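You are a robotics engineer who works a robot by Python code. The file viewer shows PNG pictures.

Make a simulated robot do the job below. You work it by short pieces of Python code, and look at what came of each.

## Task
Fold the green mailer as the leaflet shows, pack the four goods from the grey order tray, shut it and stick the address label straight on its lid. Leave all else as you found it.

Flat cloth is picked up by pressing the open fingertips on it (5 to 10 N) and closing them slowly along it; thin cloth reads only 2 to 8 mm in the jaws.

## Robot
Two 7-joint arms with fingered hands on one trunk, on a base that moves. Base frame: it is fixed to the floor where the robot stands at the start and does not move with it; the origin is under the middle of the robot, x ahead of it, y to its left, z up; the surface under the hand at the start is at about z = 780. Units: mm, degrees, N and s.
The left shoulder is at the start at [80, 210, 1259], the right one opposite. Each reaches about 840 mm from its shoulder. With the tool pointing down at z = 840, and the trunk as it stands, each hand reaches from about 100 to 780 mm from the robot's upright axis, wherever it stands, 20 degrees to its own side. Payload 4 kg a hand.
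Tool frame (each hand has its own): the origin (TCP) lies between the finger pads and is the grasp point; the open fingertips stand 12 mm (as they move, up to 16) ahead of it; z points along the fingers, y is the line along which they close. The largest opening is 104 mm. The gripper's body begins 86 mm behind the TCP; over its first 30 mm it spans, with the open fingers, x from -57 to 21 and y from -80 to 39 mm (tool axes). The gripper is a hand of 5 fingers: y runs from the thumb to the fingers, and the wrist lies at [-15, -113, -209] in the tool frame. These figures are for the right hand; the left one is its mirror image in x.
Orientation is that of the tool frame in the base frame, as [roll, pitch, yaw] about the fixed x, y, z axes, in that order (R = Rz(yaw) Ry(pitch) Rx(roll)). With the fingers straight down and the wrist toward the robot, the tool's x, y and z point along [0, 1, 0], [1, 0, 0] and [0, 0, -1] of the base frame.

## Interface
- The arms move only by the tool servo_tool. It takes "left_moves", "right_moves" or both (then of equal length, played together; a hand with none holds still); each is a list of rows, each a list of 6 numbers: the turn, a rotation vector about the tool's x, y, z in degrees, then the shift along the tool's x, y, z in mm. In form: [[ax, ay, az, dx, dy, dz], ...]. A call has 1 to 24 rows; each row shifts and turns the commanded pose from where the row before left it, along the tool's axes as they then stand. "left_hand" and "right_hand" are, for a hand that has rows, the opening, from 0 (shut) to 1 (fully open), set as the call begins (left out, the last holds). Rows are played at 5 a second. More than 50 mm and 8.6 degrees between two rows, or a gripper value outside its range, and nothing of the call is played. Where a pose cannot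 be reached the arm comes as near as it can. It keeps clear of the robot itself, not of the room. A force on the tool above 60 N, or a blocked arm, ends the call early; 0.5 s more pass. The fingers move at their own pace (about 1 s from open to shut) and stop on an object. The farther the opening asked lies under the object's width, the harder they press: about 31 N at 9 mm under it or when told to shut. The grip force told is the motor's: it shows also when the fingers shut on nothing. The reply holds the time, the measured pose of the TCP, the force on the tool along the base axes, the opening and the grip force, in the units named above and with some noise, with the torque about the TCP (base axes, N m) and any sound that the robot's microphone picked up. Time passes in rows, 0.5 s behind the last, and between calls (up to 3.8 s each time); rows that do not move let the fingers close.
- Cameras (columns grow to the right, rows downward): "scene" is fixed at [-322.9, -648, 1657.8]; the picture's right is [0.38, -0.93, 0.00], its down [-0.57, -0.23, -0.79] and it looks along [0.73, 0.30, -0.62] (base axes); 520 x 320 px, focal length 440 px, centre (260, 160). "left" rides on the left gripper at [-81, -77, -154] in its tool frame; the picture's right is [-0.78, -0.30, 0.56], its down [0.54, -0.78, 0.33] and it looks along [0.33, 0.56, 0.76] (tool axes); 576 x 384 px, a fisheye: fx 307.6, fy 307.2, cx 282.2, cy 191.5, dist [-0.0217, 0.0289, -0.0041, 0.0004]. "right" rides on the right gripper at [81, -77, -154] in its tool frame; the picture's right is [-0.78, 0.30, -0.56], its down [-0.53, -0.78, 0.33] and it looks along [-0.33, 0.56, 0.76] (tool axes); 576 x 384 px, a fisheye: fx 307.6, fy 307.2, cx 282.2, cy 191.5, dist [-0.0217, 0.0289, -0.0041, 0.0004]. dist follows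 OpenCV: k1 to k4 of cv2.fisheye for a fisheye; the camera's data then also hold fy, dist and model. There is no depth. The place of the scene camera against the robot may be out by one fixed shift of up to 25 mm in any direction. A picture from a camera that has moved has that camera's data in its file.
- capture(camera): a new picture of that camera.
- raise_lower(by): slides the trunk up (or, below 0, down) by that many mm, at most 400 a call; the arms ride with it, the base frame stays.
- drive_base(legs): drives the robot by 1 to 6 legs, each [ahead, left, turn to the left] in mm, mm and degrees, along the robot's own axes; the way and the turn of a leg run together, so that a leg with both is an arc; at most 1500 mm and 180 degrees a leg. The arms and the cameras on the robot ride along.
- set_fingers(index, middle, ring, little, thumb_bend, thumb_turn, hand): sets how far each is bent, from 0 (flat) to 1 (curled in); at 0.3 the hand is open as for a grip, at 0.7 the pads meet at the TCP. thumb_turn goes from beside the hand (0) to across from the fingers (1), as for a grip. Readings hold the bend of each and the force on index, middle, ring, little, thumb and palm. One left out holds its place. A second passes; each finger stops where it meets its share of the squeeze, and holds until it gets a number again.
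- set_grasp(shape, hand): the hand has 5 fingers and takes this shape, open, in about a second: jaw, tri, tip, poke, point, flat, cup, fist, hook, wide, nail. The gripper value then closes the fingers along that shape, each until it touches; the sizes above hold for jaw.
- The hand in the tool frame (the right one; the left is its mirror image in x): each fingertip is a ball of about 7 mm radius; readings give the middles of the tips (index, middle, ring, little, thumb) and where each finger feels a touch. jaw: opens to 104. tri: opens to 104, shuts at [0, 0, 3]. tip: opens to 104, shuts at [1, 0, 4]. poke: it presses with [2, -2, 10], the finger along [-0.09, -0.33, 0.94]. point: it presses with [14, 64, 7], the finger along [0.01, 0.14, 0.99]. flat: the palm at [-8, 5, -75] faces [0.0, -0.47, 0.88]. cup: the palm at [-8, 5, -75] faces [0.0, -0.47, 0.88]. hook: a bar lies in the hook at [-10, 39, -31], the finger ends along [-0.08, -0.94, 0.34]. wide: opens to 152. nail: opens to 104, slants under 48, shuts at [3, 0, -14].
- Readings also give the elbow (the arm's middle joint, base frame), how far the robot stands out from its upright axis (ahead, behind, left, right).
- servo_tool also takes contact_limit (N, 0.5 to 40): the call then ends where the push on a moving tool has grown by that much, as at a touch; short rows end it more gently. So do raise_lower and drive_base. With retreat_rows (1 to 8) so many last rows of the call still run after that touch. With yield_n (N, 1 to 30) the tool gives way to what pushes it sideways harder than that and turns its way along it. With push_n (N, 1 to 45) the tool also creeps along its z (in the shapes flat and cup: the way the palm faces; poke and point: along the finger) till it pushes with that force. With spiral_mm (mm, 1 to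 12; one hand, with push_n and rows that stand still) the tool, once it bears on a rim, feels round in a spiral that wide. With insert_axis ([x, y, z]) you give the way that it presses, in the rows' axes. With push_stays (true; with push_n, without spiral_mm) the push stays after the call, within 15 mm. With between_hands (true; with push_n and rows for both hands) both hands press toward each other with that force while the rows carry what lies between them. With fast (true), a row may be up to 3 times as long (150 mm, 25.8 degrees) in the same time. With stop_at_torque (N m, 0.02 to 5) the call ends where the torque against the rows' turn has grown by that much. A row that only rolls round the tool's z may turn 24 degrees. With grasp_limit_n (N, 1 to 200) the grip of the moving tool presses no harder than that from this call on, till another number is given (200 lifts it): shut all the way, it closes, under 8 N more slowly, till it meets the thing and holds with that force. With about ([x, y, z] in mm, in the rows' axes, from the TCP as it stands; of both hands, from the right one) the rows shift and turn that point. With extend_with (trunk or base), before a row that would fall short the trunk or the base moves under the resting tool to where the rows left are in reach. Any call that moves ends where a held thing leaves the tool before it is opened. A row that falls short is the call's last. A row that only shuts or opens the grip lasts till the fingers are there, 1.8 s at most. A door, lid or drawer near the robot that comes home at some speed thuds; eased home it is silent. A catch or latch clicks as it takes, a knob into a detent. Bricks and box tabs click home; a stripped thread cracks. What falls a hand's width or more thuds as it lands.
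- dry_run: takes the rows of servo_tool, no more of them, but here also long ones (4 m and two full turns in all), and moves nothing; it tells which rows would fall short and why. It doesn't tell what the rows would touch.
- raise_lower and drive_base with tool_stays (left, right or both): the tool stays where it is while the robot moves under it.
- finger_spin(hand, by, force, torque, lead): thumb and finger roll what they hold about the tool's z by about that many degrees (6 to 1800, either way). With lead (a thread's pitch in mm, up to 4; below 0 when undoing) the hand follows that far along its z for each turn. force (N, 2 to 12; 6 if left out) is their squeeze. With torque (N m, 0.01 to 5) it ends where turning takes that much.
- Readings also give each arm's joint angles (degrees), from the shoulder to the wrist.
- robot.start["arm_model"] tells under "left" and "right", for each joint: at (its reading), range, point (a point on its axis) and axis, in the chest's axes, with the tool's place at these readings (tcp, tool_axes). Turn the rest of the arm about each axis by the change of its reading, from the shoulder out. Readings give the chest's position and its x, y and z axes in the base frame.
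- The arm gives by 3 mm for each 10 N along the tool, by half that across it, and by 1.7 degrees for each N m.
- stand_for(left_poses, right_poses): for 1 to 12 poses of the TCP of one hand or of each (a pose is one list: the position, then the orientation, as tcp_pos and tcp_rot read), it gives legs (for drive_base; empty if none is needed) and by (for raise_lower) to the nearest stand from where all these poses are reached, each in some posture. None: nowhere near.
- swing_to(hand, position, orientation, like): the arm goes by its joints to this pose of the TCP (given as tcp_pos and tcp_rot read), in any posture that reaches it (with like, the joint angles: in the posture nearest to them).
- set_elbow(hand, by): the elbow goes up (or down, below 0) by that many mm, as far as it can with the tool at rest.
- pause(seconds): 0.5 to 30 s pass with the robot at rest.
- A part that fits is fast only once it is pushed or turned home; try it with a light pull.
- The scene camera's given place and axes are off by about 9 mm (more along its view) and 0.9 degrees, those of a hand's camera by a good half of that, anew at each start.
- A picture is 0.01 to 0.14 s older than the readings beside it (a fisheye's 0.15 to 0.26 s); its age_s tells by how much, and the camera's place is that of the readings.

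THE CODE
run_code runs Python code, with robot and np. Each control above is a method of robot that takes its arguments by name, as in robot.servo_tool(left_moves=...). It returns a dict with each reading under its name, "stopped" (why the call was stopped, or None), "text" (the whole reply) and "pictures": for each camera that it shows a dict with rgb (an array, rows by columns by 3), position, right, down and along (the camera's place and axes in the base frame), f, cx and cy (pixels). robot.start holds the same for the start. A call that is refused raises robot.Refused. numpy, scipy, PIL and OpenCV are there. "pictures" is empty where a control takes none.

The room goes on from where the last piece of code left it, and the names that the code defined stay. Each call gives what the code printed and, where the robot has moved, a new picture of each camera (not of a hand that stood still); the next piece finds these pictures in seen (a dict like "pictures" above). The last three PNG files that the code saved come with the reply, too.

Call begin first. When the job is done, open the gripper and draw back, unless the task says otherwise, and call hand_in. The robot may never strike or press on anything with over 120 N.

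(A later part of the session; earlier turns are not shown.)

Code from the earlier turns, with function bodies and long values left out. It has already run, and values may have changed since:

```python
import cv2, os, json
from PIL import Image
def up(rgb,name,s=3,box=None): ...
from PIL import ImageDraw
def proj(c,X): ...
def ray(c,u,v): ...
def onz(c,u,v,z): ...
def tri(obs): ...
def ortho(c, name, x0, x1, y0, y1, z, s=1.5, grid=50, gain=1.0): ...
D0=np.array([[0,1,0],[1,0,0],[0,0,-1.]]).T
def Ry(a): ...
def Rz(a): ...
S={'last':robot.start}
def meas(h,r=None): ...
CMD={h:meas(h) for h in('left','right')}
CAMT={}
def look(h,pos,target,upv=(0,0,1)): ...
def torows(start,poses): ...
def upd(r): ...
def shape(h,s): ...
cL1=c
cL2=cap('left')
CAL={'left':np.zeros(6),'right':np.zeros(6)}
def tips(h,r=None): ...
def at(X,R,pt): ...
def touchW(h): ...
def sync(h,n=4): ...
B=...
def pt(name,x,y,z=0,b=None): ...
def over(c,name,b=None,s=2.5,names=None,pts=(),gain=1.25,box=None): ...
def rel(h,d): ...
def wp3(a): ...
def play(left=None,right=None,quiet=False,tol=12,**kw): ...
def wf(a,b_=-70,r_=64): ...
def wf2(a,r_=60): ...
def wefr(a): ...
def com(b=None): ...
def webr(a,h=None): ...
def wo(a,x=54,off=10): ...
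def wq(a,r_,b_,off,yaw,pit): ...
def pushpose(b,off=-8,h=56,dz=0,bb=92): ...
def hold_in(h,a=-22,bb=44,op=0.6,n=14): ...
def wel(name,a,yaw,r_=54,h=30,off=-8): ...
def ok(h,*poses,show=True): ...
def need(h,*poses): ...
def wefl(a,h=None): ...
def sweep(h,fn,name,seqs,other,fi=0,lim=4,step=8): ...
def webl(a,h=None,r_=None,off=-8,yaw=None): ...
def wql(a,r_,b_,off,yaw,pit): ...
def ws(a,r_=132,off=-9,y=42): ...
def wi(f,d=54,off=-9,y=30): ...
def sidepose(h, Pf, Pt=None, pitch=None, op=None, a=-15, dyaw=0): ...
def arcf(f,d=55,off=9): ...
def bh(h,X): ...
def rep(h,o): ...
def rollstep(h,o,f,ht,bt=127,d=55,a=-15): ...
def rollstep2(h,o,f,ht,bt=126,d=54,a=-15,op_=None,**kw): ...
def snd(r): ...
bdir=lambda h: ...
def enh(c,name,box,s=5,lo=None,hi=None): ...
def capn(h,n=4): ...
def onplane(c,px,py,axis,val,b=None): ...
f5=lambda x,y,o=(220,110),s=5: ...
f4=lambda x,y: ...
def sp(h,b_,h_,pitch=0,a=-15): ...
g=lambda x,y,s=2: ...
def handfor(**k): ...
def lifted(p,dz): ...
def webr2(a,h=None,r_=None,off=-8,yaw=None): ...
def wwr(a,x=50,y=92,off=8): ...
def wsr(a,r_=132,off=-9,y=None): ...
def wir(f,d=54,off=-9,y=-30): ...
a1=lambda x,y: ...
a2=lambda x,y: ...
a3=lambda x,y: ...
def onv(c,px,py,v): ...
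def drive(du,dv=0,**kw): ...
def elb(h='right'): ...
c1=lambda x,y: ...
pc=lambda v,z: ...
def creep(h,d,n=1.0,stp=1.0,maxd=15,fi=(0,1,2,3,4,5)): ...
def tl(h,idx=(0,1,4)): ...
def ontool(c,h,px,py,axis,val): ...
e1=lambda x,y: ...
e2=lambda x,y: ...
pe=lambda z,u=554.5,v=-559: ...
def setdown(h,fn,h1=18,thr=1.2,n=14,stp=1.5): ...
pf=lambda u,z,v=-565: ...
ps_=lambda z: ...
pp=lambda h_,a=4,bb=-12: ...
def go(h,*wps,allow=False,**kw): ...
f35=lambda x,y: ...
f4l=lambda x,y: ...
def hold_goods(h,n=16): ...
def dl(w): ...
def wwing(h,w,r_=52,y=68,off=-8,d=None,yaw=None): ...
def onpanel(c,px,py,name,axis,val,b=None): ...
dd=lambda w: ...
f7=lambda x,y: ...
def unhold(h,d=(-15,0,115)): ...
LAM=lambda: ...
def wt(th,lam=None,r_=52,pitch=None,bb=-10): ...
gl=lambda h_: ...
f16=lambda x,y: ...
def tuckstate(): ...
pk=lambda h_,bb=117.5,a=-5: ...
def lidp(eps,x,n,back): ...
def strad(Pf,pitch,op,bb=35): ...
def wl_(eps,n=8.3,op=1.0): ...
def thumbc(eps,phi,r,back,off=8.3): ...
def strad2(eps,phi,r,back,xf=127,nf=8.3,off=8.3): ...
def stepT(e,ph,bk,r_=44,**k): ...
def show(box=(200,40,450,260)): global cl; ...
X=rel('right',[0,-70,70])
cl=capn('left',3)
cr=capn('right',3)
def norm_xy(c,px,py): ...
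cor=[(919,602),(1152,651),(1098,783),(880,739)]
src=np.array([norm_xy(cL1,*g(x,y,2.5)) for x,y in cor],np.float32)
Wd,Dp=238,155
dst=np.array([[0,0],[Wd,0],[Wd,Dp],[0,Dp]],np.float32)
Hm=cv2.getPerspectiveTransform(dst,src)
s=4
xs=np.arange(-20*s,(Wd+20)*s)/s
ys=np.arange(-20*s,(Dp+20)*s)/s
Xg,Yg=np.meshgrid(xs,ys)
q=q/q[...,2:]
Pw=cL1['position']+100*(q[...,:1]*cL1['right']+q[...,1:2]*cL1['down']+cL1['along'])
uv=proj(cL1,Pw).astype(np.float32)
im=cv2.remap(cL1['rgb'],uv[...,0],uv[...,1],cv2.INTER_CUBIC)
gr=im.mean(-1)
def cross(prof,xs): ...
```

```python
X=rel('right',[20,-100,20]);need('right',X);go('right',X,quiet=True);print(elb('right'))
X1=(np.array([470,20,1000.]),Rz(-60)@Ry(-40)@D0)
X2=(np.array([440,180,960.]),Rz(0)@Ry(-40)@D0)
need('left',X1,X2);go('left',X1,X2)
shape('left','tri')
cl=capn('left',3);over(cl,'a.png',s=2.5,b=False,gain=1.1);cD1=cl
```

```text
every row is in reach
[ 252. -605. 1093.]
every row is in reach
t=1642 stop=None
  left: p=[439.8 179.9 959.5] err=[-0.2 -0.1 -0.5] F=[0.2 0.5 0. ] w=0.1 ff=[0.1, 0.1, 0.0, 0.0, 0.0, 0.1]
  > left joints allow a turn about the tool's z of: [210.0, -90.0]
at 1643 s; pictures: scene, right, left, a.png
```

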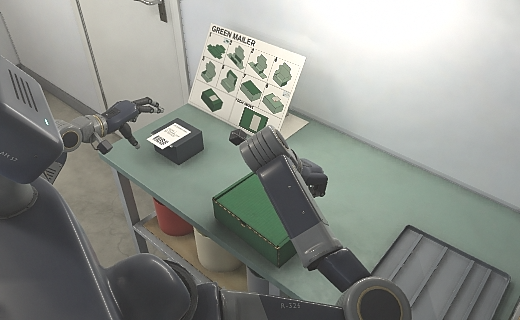

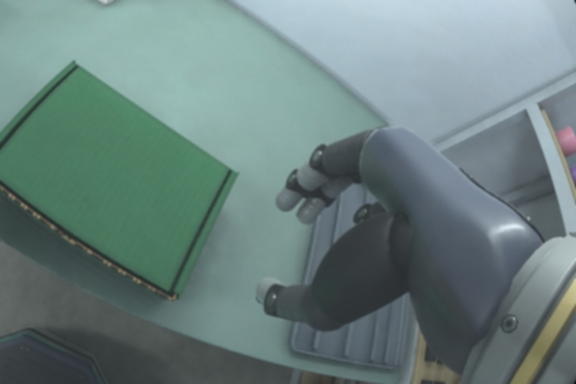

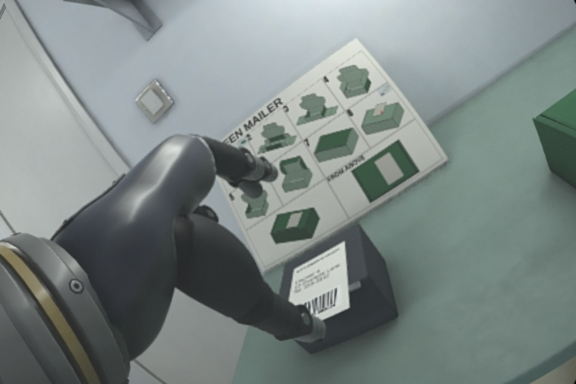

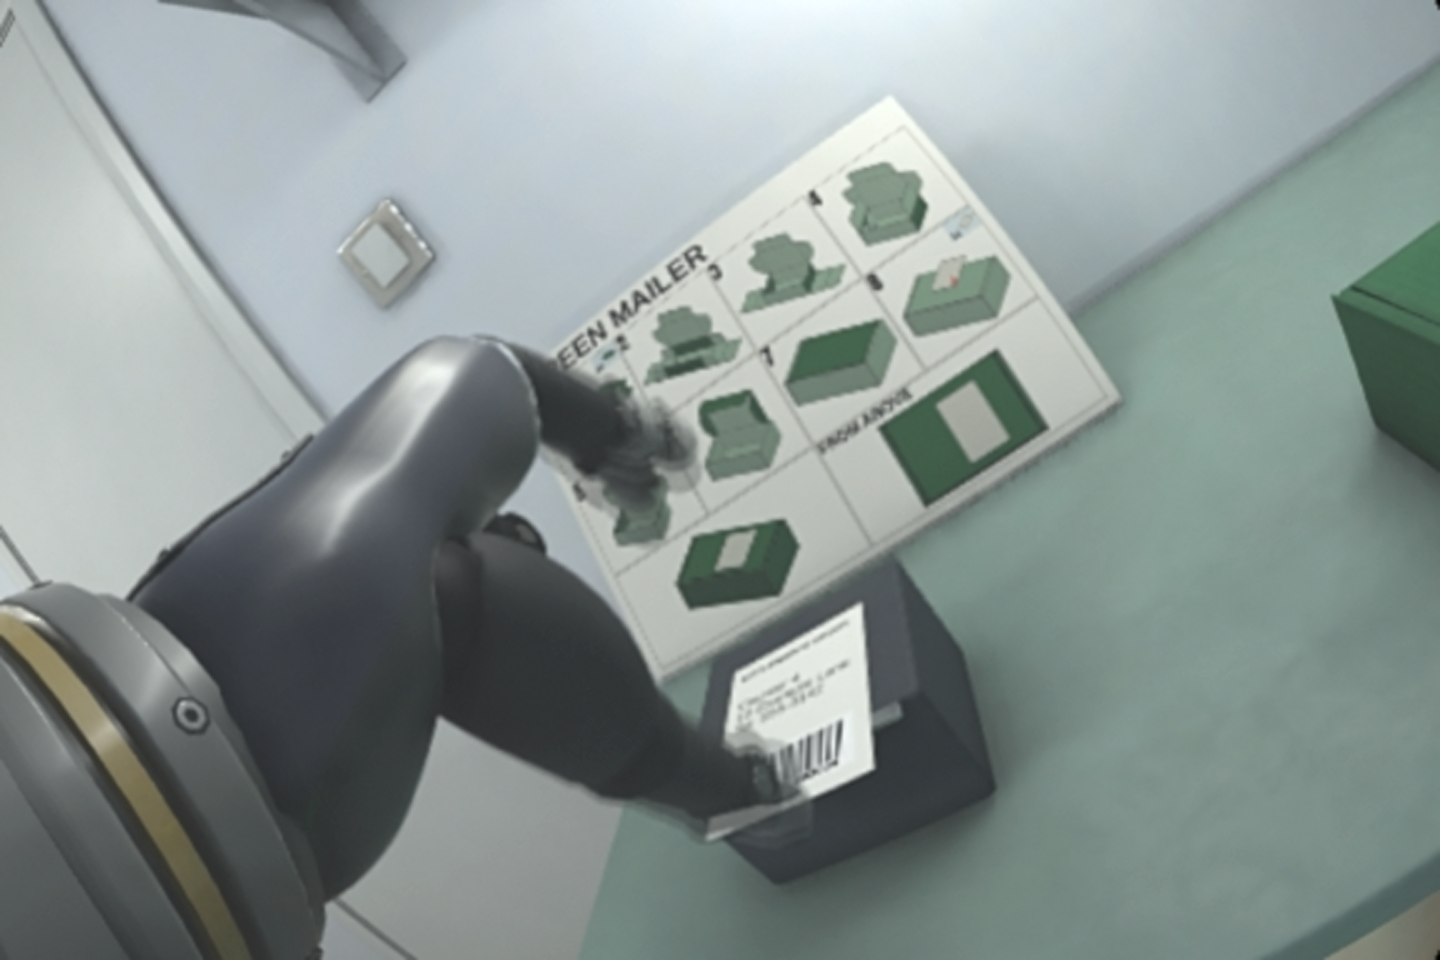

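```python
X2=(np.array([500,280,950.]),Rz(0)@Ry(-10)@D0)
need('left',X2);go('left',X2,quiet=True);upd(robot.pause(seconds=0.6))
cD1=capn('left',4);over(cD1,'a.png',s=2.5,b=False,gain=1.0)
X3=(np.array([430,200,905.]),Rz(25)@Ry(-40)@D0)
X3=(np.array([455,250,935.]),Rz(35)@Ry(-35)@D0)
need('left',X3);go('left',X3,quiet=True);upd(robot.pause(seconds=0.6))
cD2=capn('left',4);over(cD2,'b.png',s=2.5,b=False,gain=1.0)
print(cD1['position'],cD2['position'],tips('left'))
```

```text
every row is in reach
every row is in reach
[ 390.1  194.7 1088.6] [ 373.    89.3 1014.9] [[499.4 269.8 964.3]
 [489.1 285.7 964.4]
 [408.6 247.4 975.4]
 [397.6 253.8 979.9]
 [414.4 220.9 899. ]]
at 1652 s; pictures: scene, left, a.png, b.png
```

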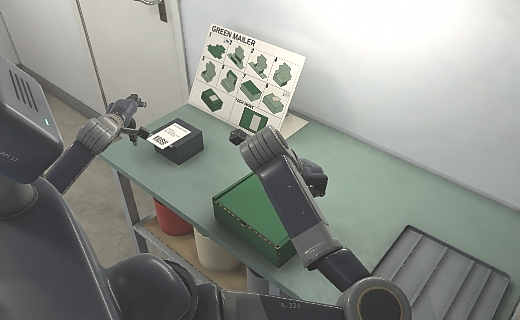

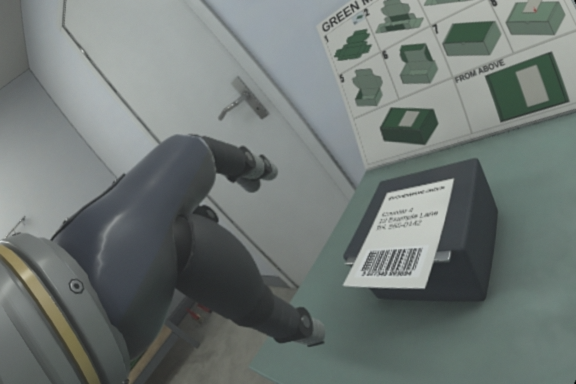

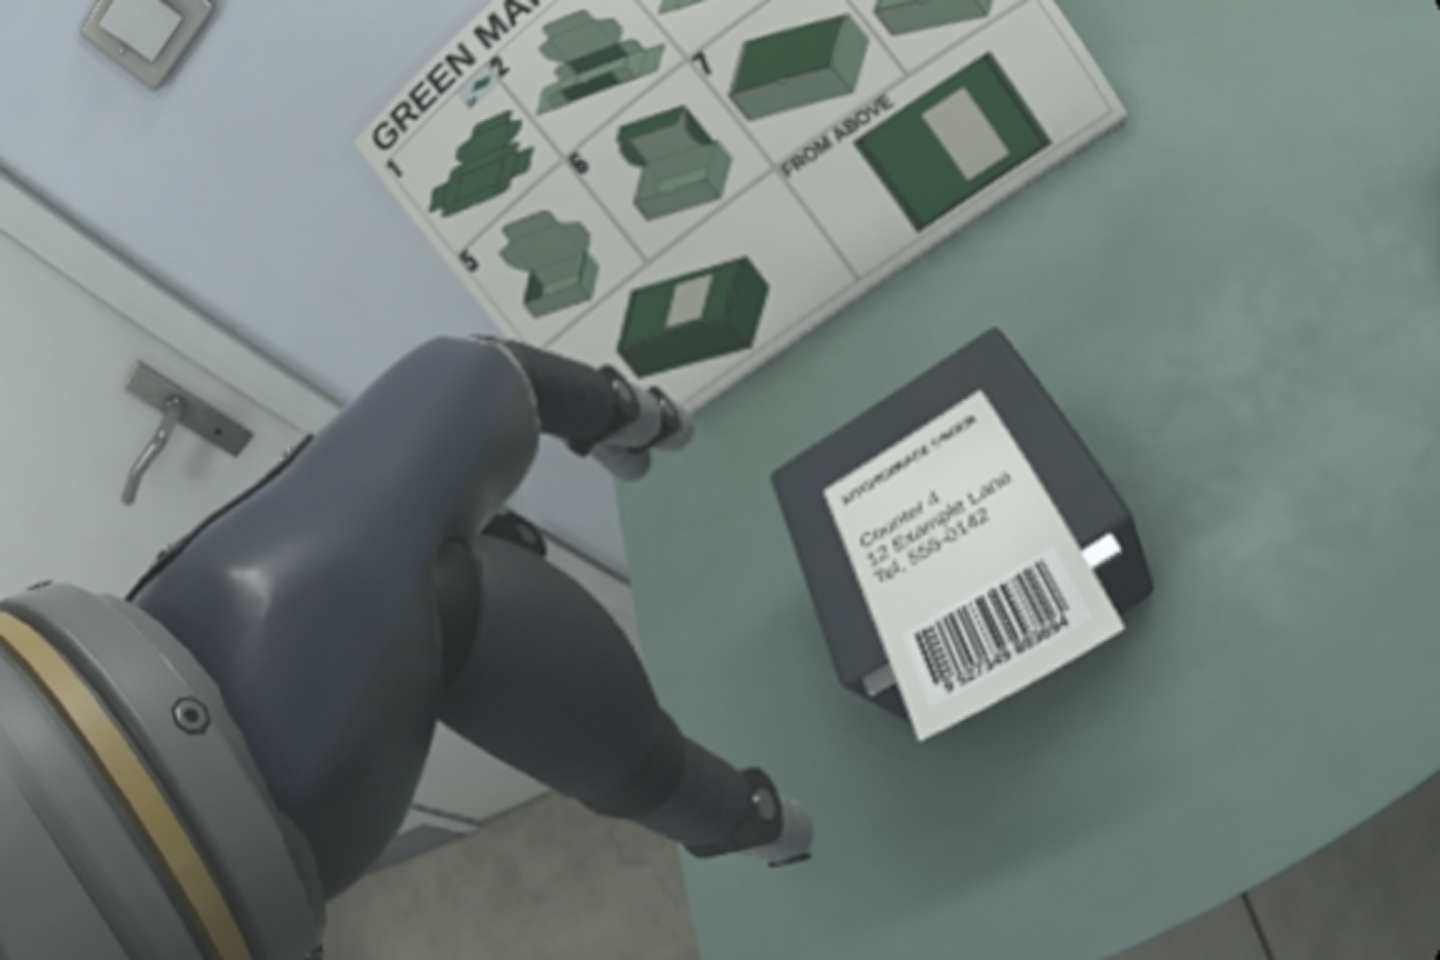

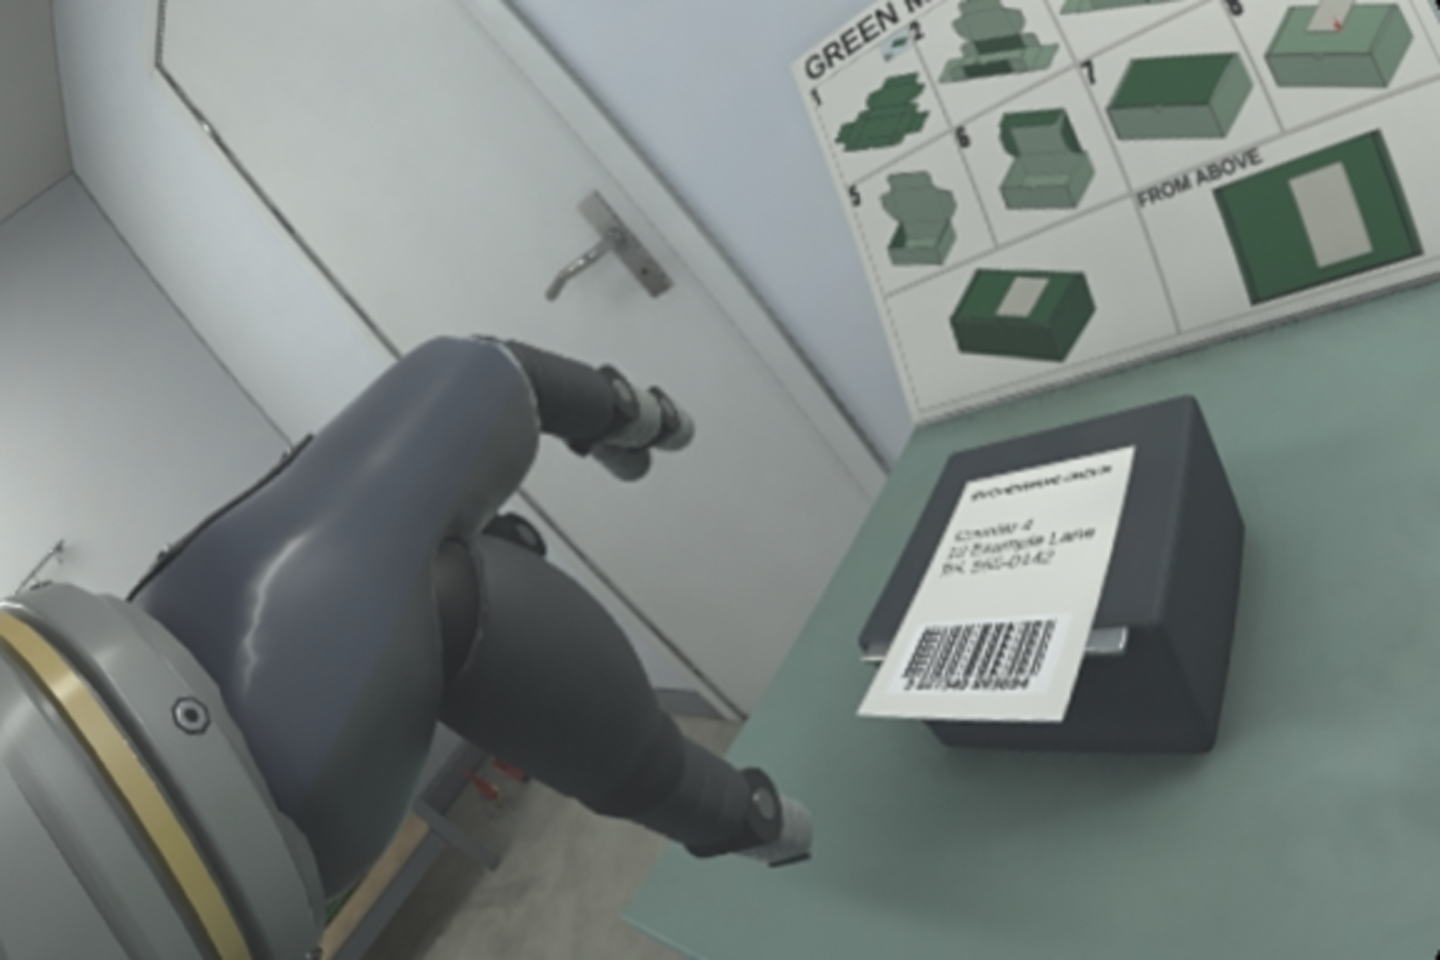

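```python
pr={'BL':((824,490),(966,481)),'BR':((981,390),(1137,445)),'FR':((1126,628),(1063,722)),'FL':((920,742),(856,714)),
 'dBL':((772,476),(950,453)),'dBR':((997,327),(1194,396)),'dFRb':((1153,590),(1214,750)),'barR':((1118,545),(1127,642)),'barL':((865,688),(863,657)),'dFL':((842,680),(860,640))}
LB={}
for k,(a,b) in pr.items():
    X,res=tri([(cD1,*g(*a,2.5)),(cD2,*g(*b,2.5))]);LB[k]=X;print(k,X.round(1),res)
for a,b in(('BL','BR'),('FL','FR'),('BL','FL'),('BR','FR')):
    d=LB[a]-LB[b];print(a,b,np.linalg.norm(d).round(1),np.degrees(np.arctan2(d[1],d[0])).round(1))
for z in(850,852):
    print(z,[onz(cD1,*g(*pr[k][0],2.5),z)[:2].round(1) for k in('BL','BR','FR','FL')])
ortho(cD1,'a.png',440,640,150,310,851,s=4,grid=20)
```

```text
BL [588.2 261.1 855.7] [array([-0. , -0.4]), array([-0.2,  0.4])]
BR [589.8 185.7 853.3] [array([-0. , -0.6]), array([-0.2,  0.6])]
FR [475.2 185.9 853.8] [array([-0.1, -0.7]), array([-0.4,  0.8])]
FL [475.3 261.6 854.5] [array([-0.1, -1.1]), array([-0.6,  1. ])]
dBL [613.9 281.1 853.1] [array([-0., -1.]), array([-0.4,  0.9])]
dBR [614.3 165.1 851.6] [array([ 0., -0.]), array([-0.,  0.])]
dFRb [509.9 165.4 779.8] [array([-0.1, -0.5]), array([-0.3,  0.6])]
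barR [502.6 174.2 851.8] [array([-0.1, -0.9]), array([-0.5,  1. ])]
barL [502.6 274.6 852.2] [array([0. , 0.2]), array([ 0.1, -0.2])]
dFL [511.1 282.1 850.8] [array([-0. , -0.5]), array([-0.2,  0.4])]
BL BR 75.5 91.3
FL FR 75.7 89.9
BL FL 112.9 -0.3
BR FR 114.6 -0.1
850 [array([592.5, 262.9]), array([591.9, 185.9]), array([476., 186.]), array([475.9, 263.1])]
852 [array([590.8, 262.3]), array([590.2, 186. ]), array([475.3, 186. ]), array([475.2, 262.6])]
at 1652 s; pictures: a.png
```

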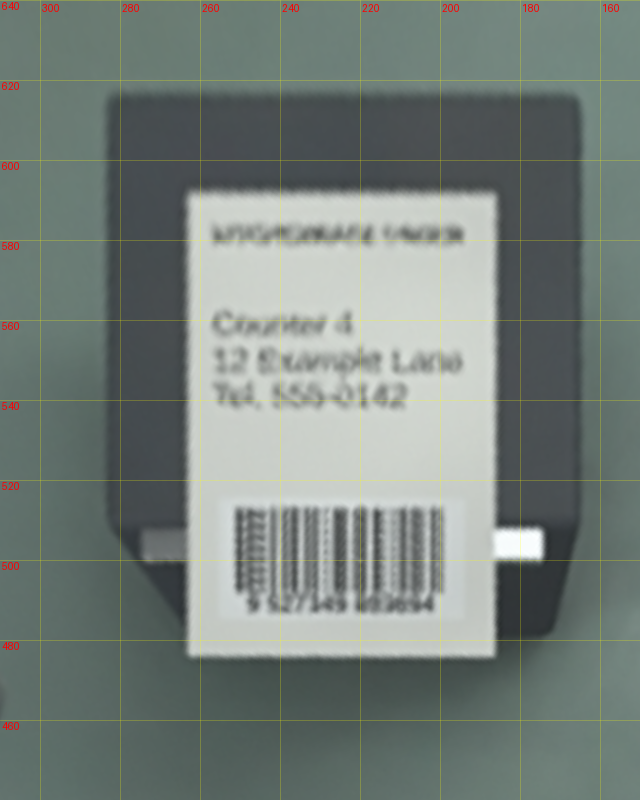

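```python
Xa=(np.array([430,224,900.]),Ry(-70)@D0)
need('left',Xa)
Xp=(np.array([486,224,853.]),Ry(-70)@D0);ok('left',Xa,Xp)
for pi_ in(-70,-60,-45):
    Xq=(pt('base',-46,-20.6,98),Rz(B['yaw'])@Ry(pi_)@D0)
    print(pi_);ok('left',Xa,Xp,(Xp[0]+[-20,0,80],Xp[1]),(Xq[0]+[0,0,60],Xq[1]),Xq)
print(S['last']['chest position'],S['last']['left_joint angles'])
print([ (j['range']) for j in robot.start['arm_model']['left']['joints']] if 'joints' in robot.start['arm_model']['left'] else robot.start['arm_model']['left'])
```

```text
every row is in reach
every row is in reach
-70
left hand would fall short: row 4, 5 (row 4: the arm would meet the robot's body; short by 69.0 mm and 0.0 degrees; another posture of the arm reaches the last pose; with extend_with the robot looks for a place from which the rows are in reach)
-60
left hand would fall short: row 4, 5 (row 4: the arm would meet the robot's body; short by 121.0 mm and 3.0 degrees; another posture of the arm reaches the last pose; with extend_with the robot looks for a place from which the rows are in reach)
-45
every row is in reach
[-99.3, -162.6, 1105.3] [84.8, 35.7, -71.3, 119.8, -4.5, -67.8, 39.1]
{'at': [-20.47, 52.81, -6.02, 81.92, -10.48, -100.4, 20.51], 'range': [[-107.0, 107.0], [-66.0, 124.0], [-147.0, 147.0], [2.0, 147.0], [-164.0, 164.0], [-115.0, 115.0], [-172.0, 172.0]], 'point': [[77.0, 211.1, 70.1], [77.2, 211.0, 0.1], [144.5, 185.9, -54.1], [291.0, 133.4, -196.6], [337.6, 105.1, -115.1], [465.1, 34.9, 27.9], [507.4, 34.8, -27.8]], 'axis': [[-0.0022, 0.0008, 1.0], [-0.3498, -0.9368, 0.0], [-0.7476, 0.2791, 0.6026], [-0.407, -0.9096, -0.0837], [-0.6247, 0.344, -0.701], [-0.279, -0.9368, -0.2111], [-0.6046, 0.0006, 0.7965]], 'slides': [False, False, False, False, False, False, False], 'tcp': [579.3, 19.7, -180.9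], 'tool_axes': [[-0.0001, 1.0, -0.0008], [1.0, 0.0001, 0.0035], [0.0035, -0.0008, -1.0]]}
at 1655 s; pictures: scene
```

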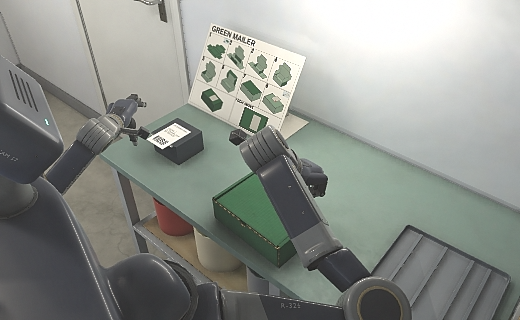

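```python
def okq(h,*poses):
    t=robot.dry_run(**{h+'_moves':torows(CMD[h],poses)})['text'].split('\n')[0]
    return 'ok' if 'every row is in reach' in t else t[20:110]
for du,dv in((-60,0),(-120,0),(0,-100),(-60,-100),(-100,-100),(-60,-160)):
    sh=np.array([-du,-dv,0.])
    out=[]
    for pi_ in(-70,-55):
        Xq=(pt('base',-46,-20.6,98)+sh,Rz(B['yaw'])@Ry(pi_)@D0)
        out.append(okq('left',Xa,(Xq[0]+[0,0,60],Xq[1]),Xq))
    Rr=Rz(B['yaw']+60)@Ry(-20)@D0
    Xr=(pt('base',48,-20.6,86)+sh,Rr)
    out.append(okq('right',(Xr[0]+[0,0,60],Rr),Xr))
    print(du,dv,out)
```

```text
-60 0 ['ok', 'ok', 'ok']
-120 0 ['ok', 'ok', 'ok']
0 -100 ['ok', 'ok', 'ok']
-60 -100 ['ok', 'ok', 'ok']
-100 -100 ['ok', 'ok', 'ok']
-60 -160 ['ok', 'ok', 'ok']
at 1658 s; pictures: scene
```

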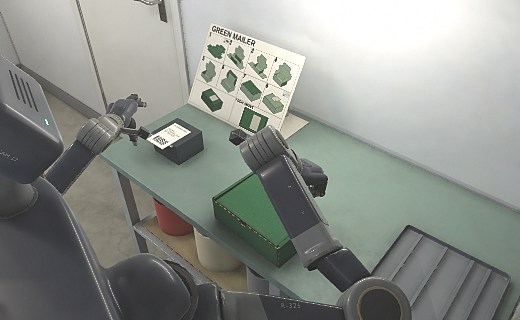

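```python
drive(-80,0)
print(sync('left',2),sync('right',2))
Xv=(np.array([440,-20,960.]),Ry(-70)@D0)
need('left',Xv);go('left',Xv,quiet=True)
play(left=[Xv]*5,left_hand=0.0,grasp_limit_n=6)
Xr=look('right',np.array([400,-290,985.]),[400,-20,950])
print(Xr[0],Xr[1][:,2],Xr[1][:,1]);print(okq('right',Xr))
for yw in(60,75,90):
  for pi_ in (-30,-45):
    R=Rz(yw)@Ry(pi_)@D0;Xr=(np.array([470,-200,960.]),R);cp=Xr[0]+R@CAMT['right'][0]
    print(yw,pi_,cp.round(),(R@CAMT['right'][1][:,2]).round(2),okq('right',Xr))
print(S['last']['left_fingertips'])
```

```text
base [-119.2 -186.7] -19.7
[-0.4  0.1  0.4] [-0.5  0.2  0.2]
every row is in reach
t=1672 stop=None
  left: p=[442.  -19.6 959.2] err=[ 2.   0.4 -0.8] F=[ 0.5 -0.8 -1. ] w=0.0 ff=[0.0, 0.0, 0.0, 0.0, 0.1, 0.0]
  > left joints allow a turn about the tool's z of: [90.0, -130.0]
[ 400.2 -107.3  925.2] [-0.6  0.7 -0.4] [0.3 0.7 0.7]
ok
60 -30 [ 326. -285. 1056.] [ 0.7  0.6 -0.4] ok
60 -45 [ 317. -302. 1015.] [ 0.8  0.6 -0.1] ok
75 -30 [ 353. -319. 1056.] [ 0.5  0.8 -0.4] ok
75 -45 [ 348. -338. 1015.] [ 0.6  0.8 -0.1] ok
90 -30 [ 388. -345. 1056.] [ 0.3  0.9 -0.4] ok
90 -45 [ 388. -365. 1015.] [ 0.3  0.9 -0.1] ok
[[-7.6, 2.2, 3.4], [9.9, 1.6, 4.2], [24.5, -6.3, -62.1], [36.1, -6.0, -68.7], [1.1, -5.4, 3.0]]
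at 1672 s; pictures: scene, right, left
```

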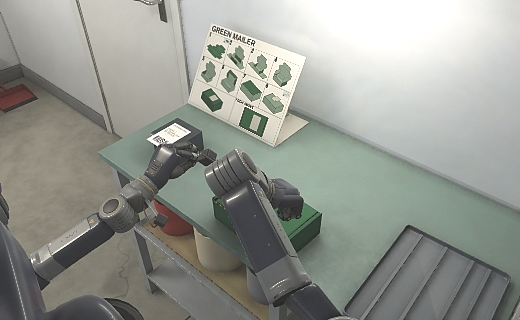

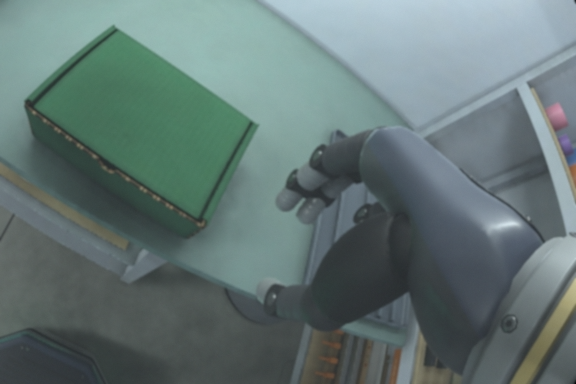

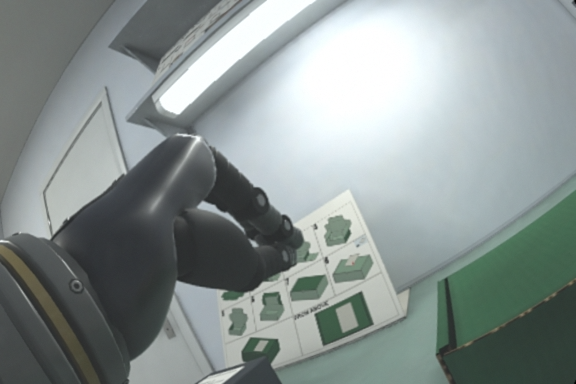

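```python
Xr=(np.array([480,-170,945.]),Rz(75)@Ry(-45)@D0)
Xm=(np.array([420,-260,990.]),Rz(35)@Ry(-25)@D0)
need('right',Xm,Xr);go('right',Xm,quiet=True);print(elb('right'));go('right',Xr,quiet=True);print(elb('right'))
upd(robot.pause(seconds=0.6))
cr=capn('right',3);over(cr,'a.png',s=2.5,b=False,gain=1.2,pts=tips('left')[[0,1,4]])
# side view of the left hand rectified to its y-z plane
p,R=meas('left');s=4
zs=np.arange(-200*s,40*s)/s;ys=80-np.arange(0,220*s)/s
Zg,Yg=np.meshgrid(zs,ys);Pw=p+Yg[...,None]*R[:,1]+Zg[...,None]*R[:,2]
uv=proj(cr,Pw).astype(np.float32);im=cv2.remap(cr['rgb'],uv[...,0],uv[...,1],cv2.INTER_CUBIC)
I=Image.fromarray(np.clip(im*1.4,0,255).astype(np.uint8));Dd=ImageDraw.Draw(I,'RGBA')
for z in range(-200,40,20): Dd.line([((z+200)*s,0),((z+200)*s,I.height)],fill=(255,255,0,80));Dd.text(((z+200)*s+2,2),str(z),fill=(255,0,0))
for y in range(-120,81,20): Dd.line([(0,(80-y)*s),(I.width,(80-y)*s)],fill=(255,255,0,80));Dd.text((2,(80-y)*s),str(y),fill=(255,0,0))
I.save('b.png')
```

```text
every row is in reach
[ 132. -620. 1010.]
[ 171. -525.  943.]
at 1679 s; pictures: scene, right, a.png, b.png
```

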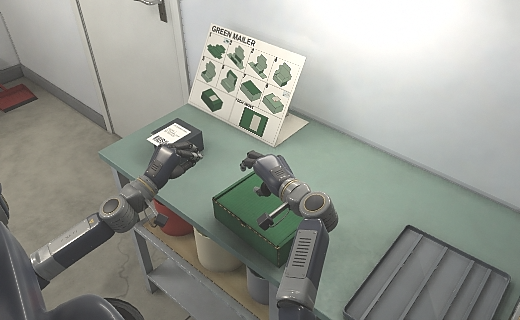

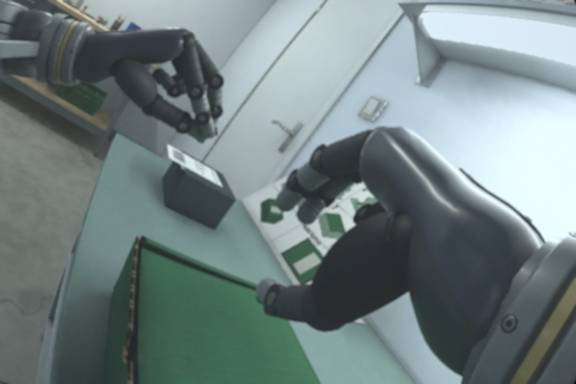

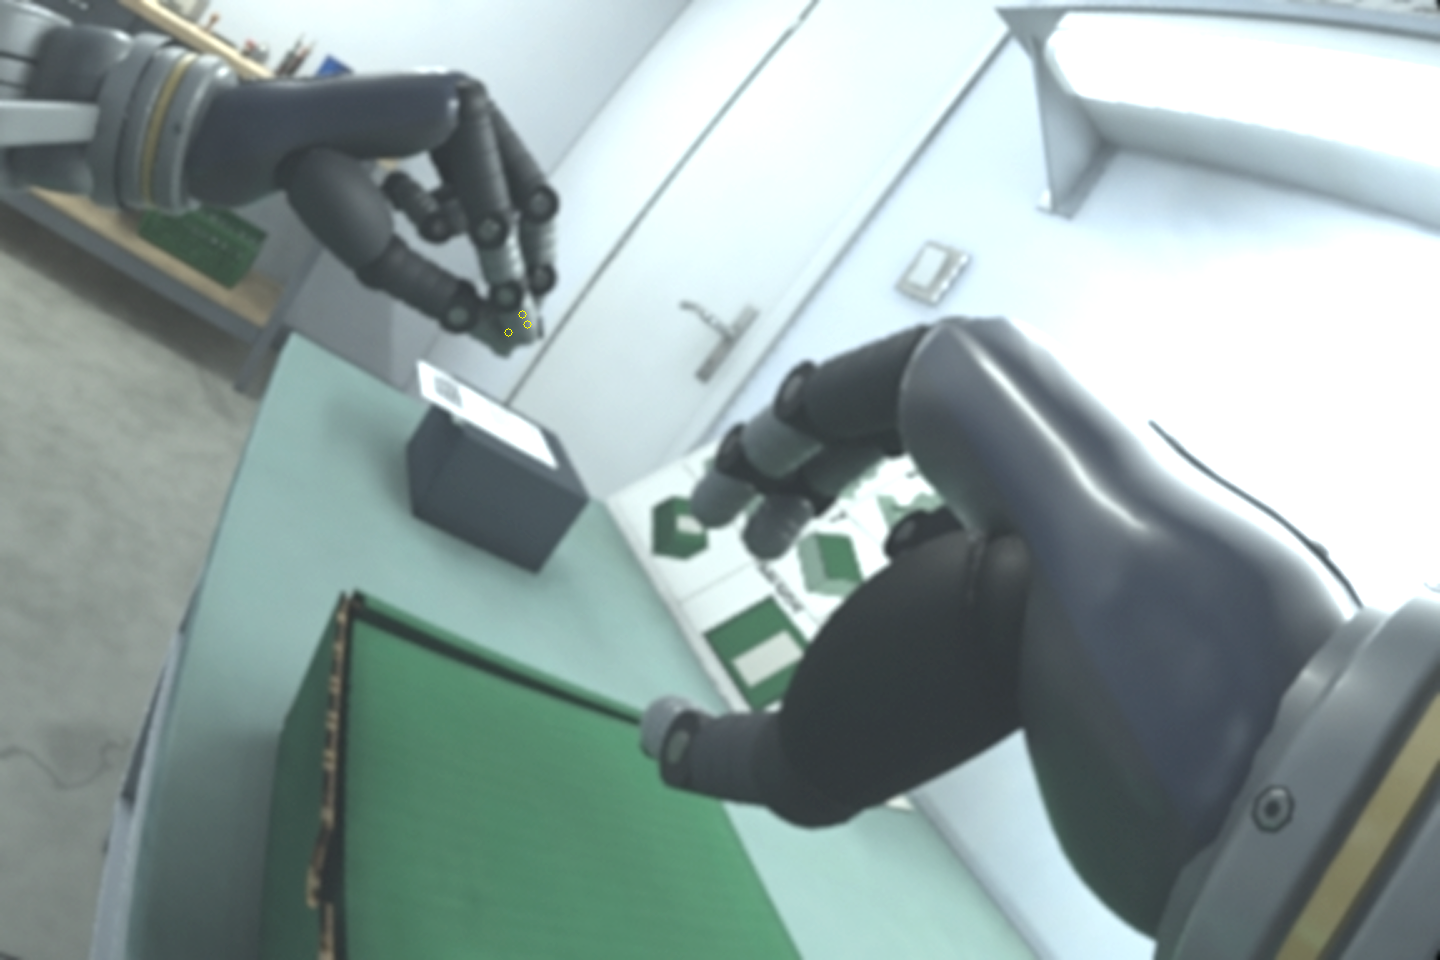

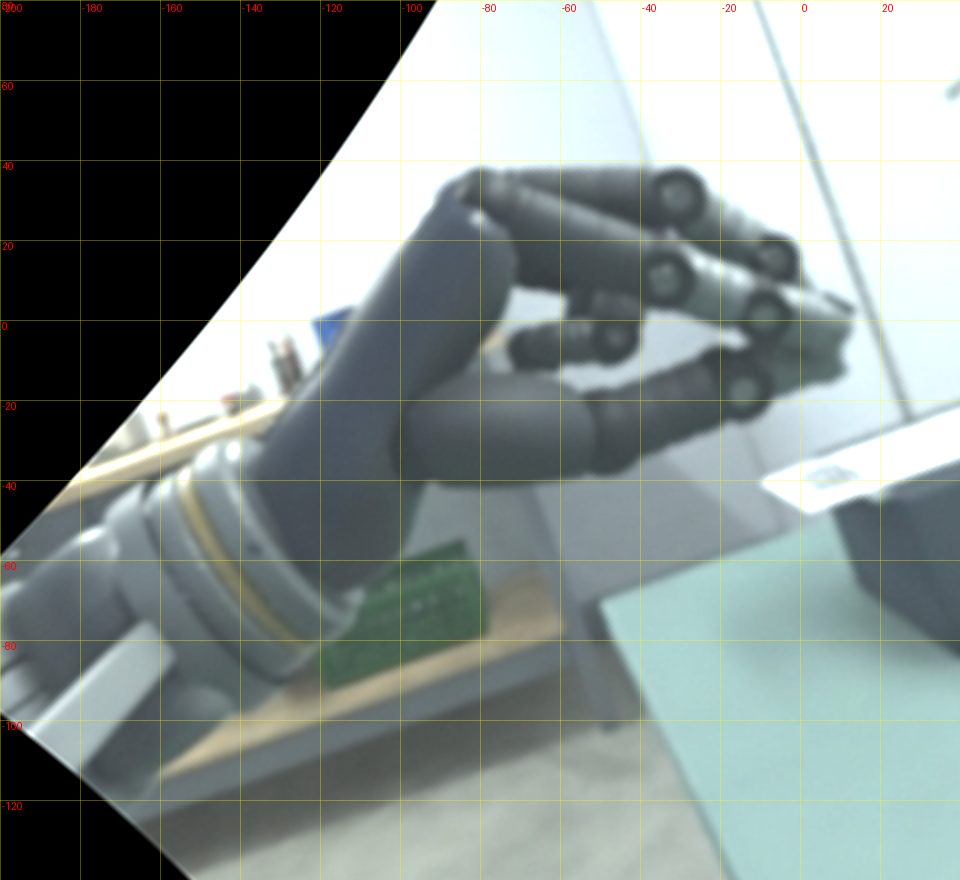

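```python
Rp=Ry(-75)@D0
PP=np.array([0,-0.5,3.5])
X0=at([430,120,900],Rp,PP);X1=at([440,224,870],Rp,PP);X2=at([452,224,853],Rp,PP)
need('left',X0,X1,X2,at([487,224,853],Rp,PP))
go('left',X0,X1,left_hand=0.32,quiet=True);go('left',X2,step=8)
upd(robot.pause(seconds=0.6))
print(tips('left').round(1),S['last']['left_elbow'])
cl=capn('left',3);over(cl,'a.png',s=4,b=False,gain=1.2,box=(180,130,440,340),pts=[LB[k] for k in('BL','BR','FR','FL')]+list(tips('left')[[0,1,4]]))
cr=capn('right',3);over(cr,'b.png',s=6,b=False,gain=1.0,box=(90,80,270,240),pts=[LB[k] for k in('BL','BR','FR','FL')]+list(tips('left')[[0,1,4]]))
```

```text
every row is in reach
t=1685 stop=None
  left: p=[448.2 224.2 853.5] err=[-0.6  0.2 -0.9] F=[ 0.2  0.5 -0.4] w=33.1 ff=[0.0, 0.0, 0.1, 0.1, 0.0, 0.0]
  > left joints allow a turn about the tool's z of: [120.0, -10.0]
[[459.3 214.7 875.3]
 [458.  233.6 874.9]
 [393.7 249.4 860.6]
 [386.8 262.  860.8]
 [444.8 224.9 830. ]] [70.5, 280.7, 970.2]
at 1686 s; pictures: scene, left, a.png, b.png
```

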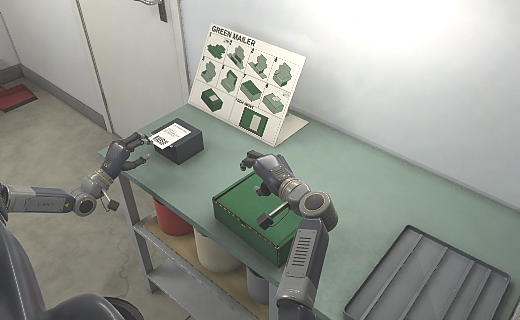

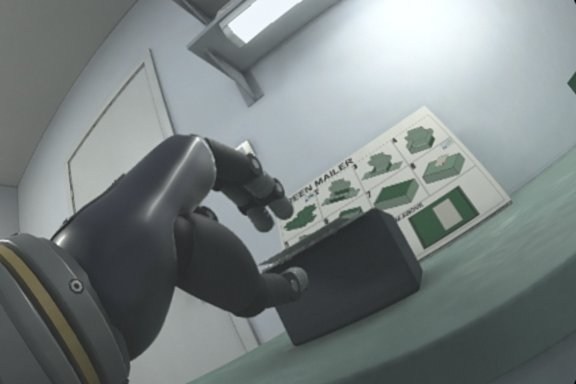

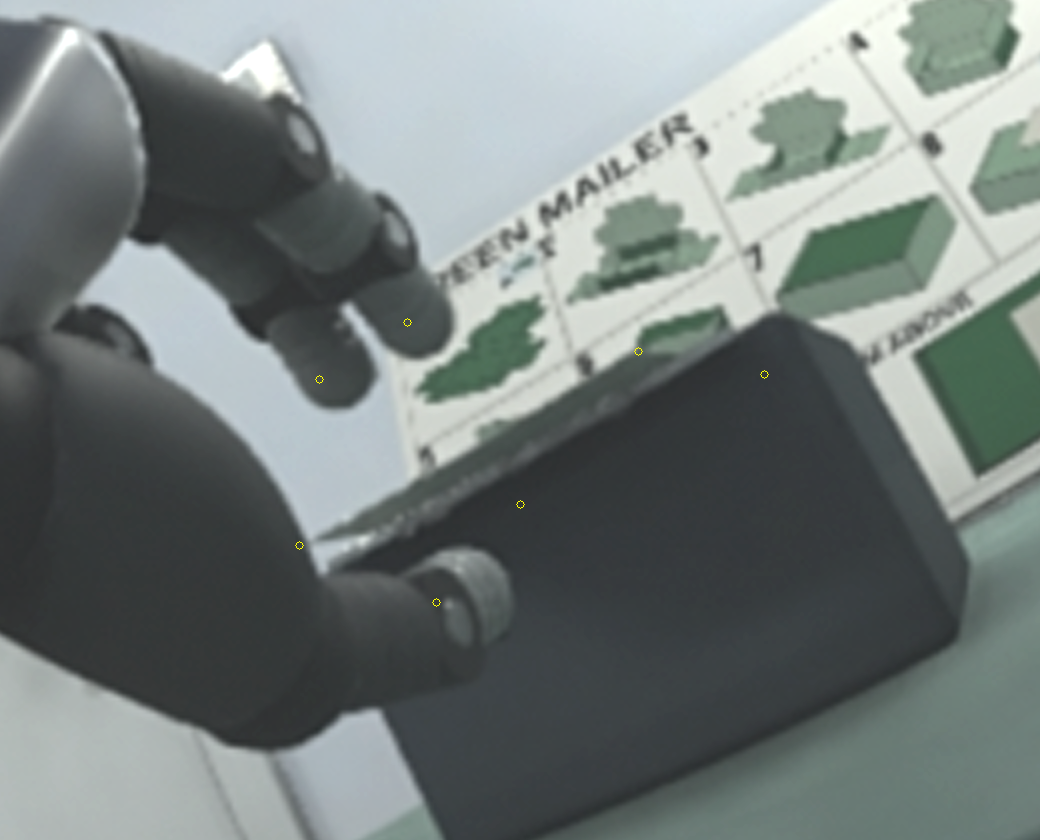

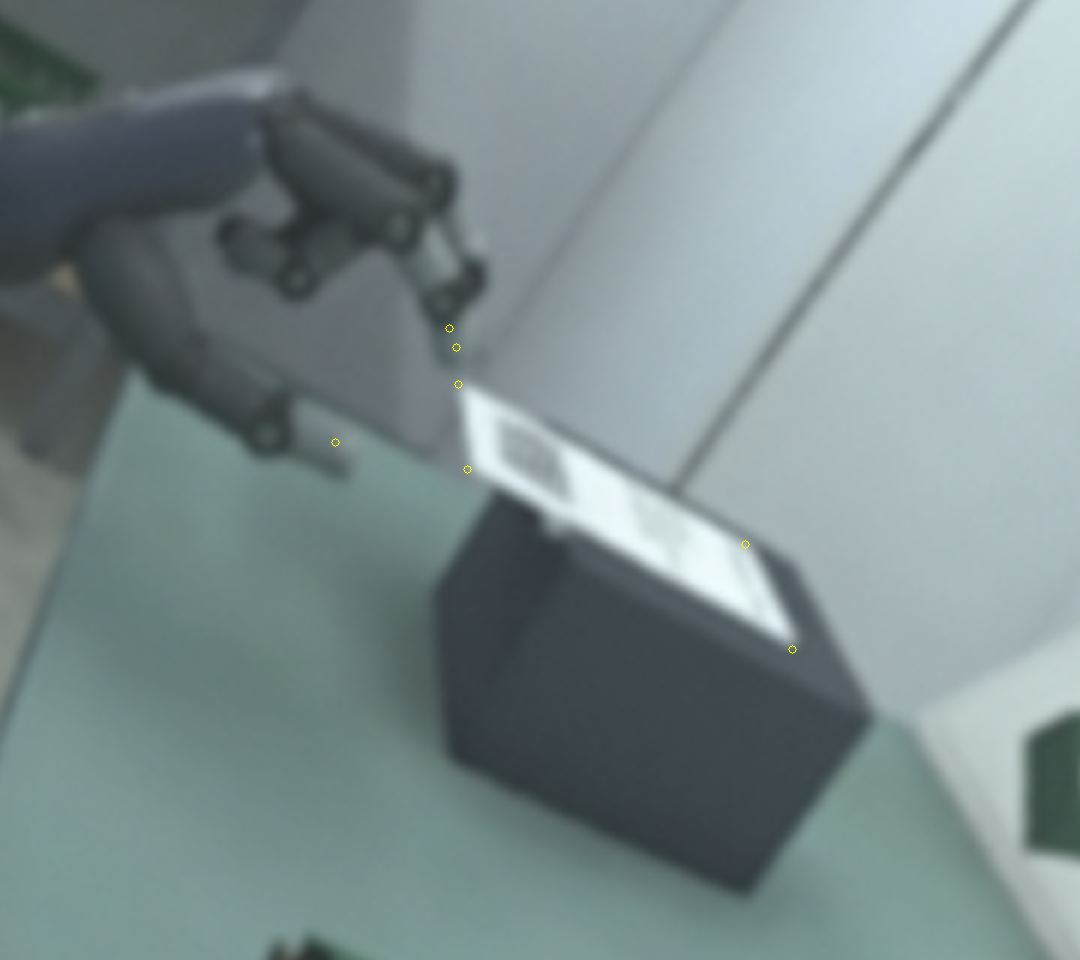

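```python
X3=at([487,224,854.5],Rp,PP)
go('left',X3,step=6,quiet=True)
play(left=[X3]*3,left_hand=0.1);print(tips('left').round(1)[[0,1,4]])
def two(bl=(180,130,440,340),br=(90,80,270,240),sl=4,sr=6,pts=()):
    global cl,cr
    cl=capn('left',3);over(cl,'a.png',s=sl,b=False,gain=1.3,box=bl,pts=pts)
    cr=capn('right',3);over(cr,'b.png',s=sr,b=False,gain=1.0,box=br,pts=pts)
two()
```

```text
t=1689 stop=None
  left: p=[485.5 222.8 856.9] err=[ 1.8 -1.2  1. ] F=[-0.   0.9 -0.1] w=9.9 ff=[0.0, 0.1, 0.0, 0.1, 0.0, 0.0]
  > left joints allow a turn about the tool's z of: [110.0, 0.0]
[[493.  215.2 867.8]
 [491.6 231.8 867.8]
 [485.2 222.2 844.5]]
at 1689 s; pictures: scene, left, a.png, b.png
```

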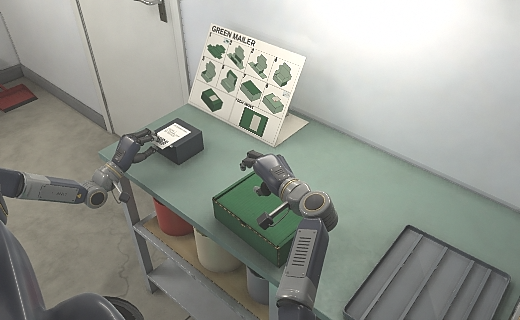

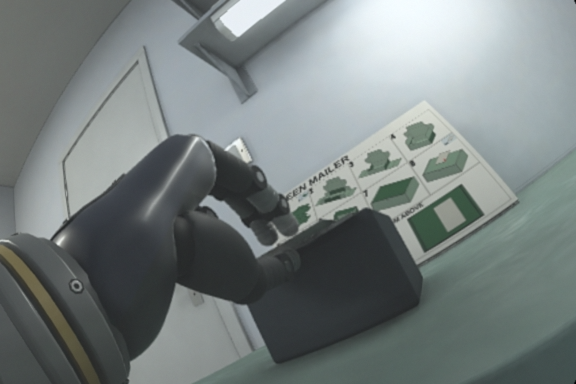

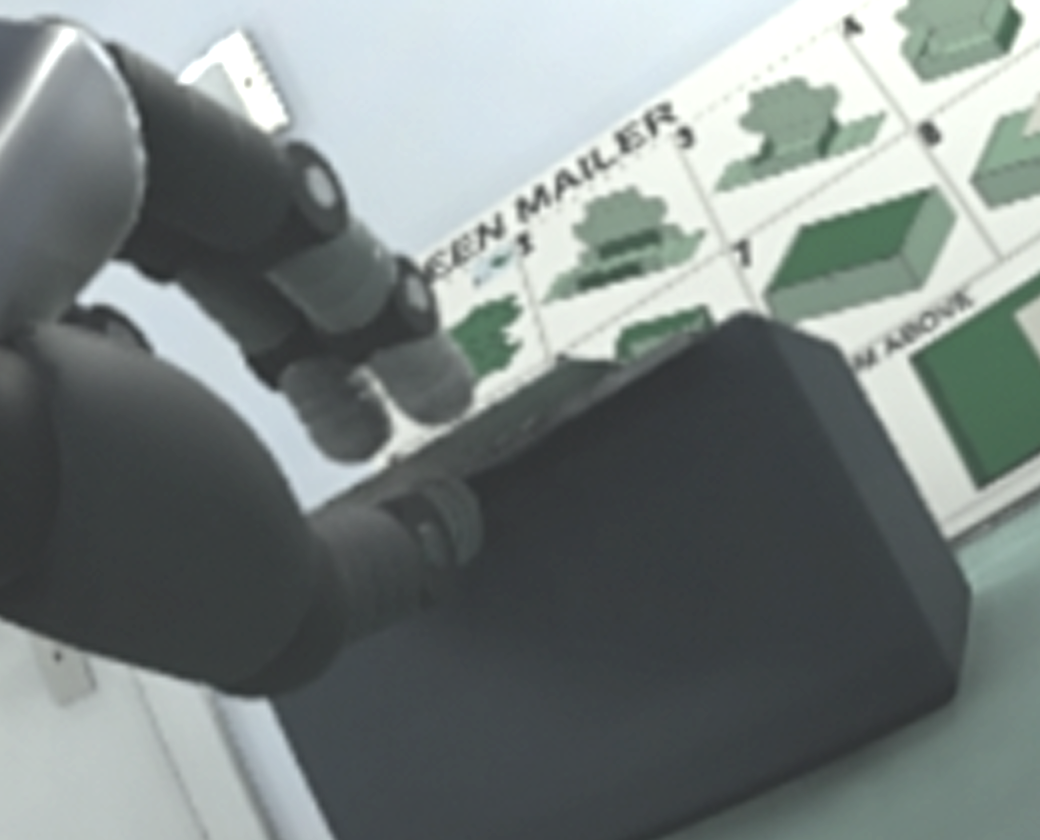

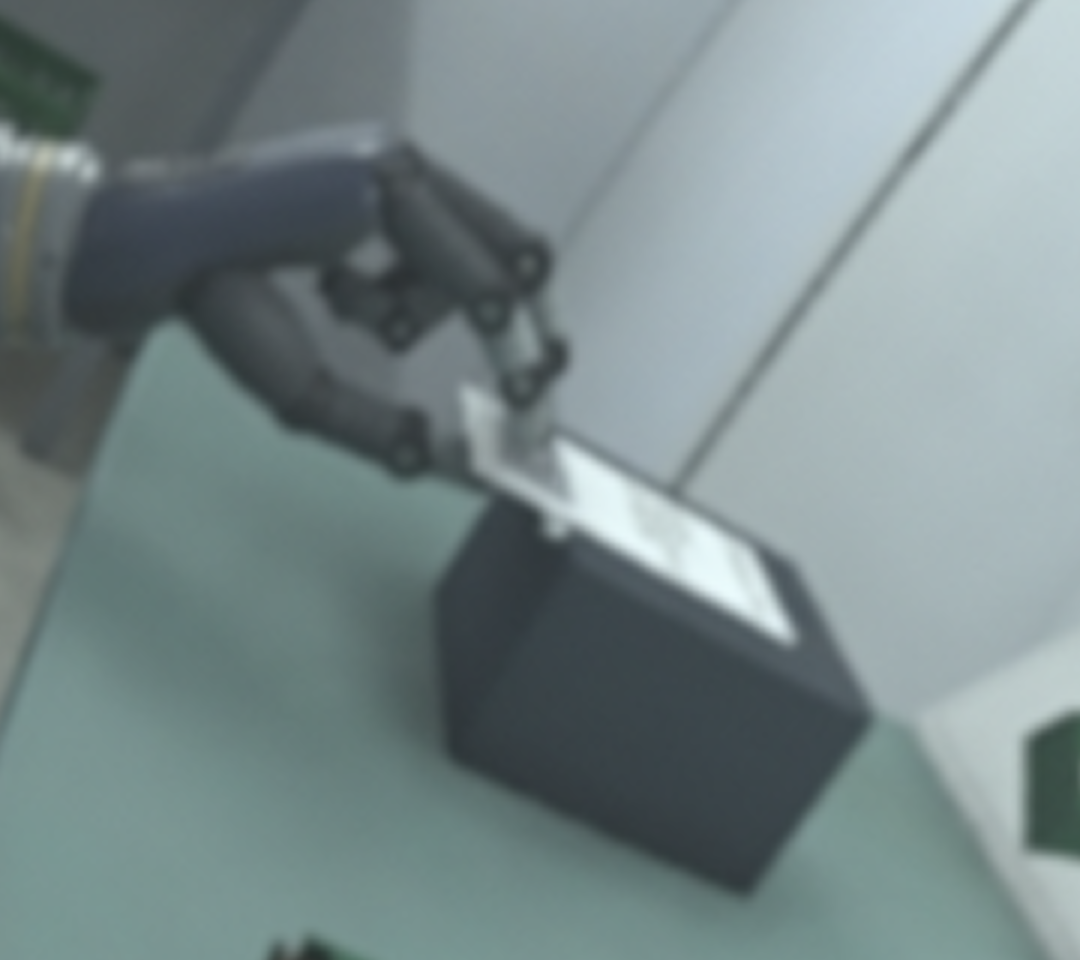

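```python
X3=at([486.5,224.5,853.5],Rp,PP)
play(left=[X3]*2,quiet=True);print(tips('left').round(1)[[0,1,4]])
r=play(left=[X3]*8,left_hand=0.0,grasp_limit_n=6);print(tips('left').round(1)[[0,1,4]],touchW('left'),r['left_fingertips'],snd(r))
two()
```

```text
[[491.1 216.4 867.6]
 [491.4 233.4 867.2]
 [484.5 224.3 843.6]]
t=1692 stop=None
  left: p=[485.  224.5 856.5] err=[1.7 0.  1.6] F=[ 2.1 -0.2  2.4] w=0.0 ff=[2.8, 3.7, 0.0, 0.1, 4.5, 0.0]
  > left joints allow a turn about the tool's z of: [100.0, 0.0]
[[490.4 214.8 861.6]
 [490.6 233.2 861.6]
 [485.7 224.  850.8]] [[490.2, 216.2, 855.7], [490.2, 232.5, 855.7], None, None, [485.6, 223.8, 855.0]] [[-9.7, 6.3, 4.0], [8.7, 6.4, 4.1], [25.0, -6.2, -64.9], [37.3, -5.8, -70.3], [-0.5, -5.3, 2.2]] None
at 1692 s; pictures: scene, left, a.png, b.png
```

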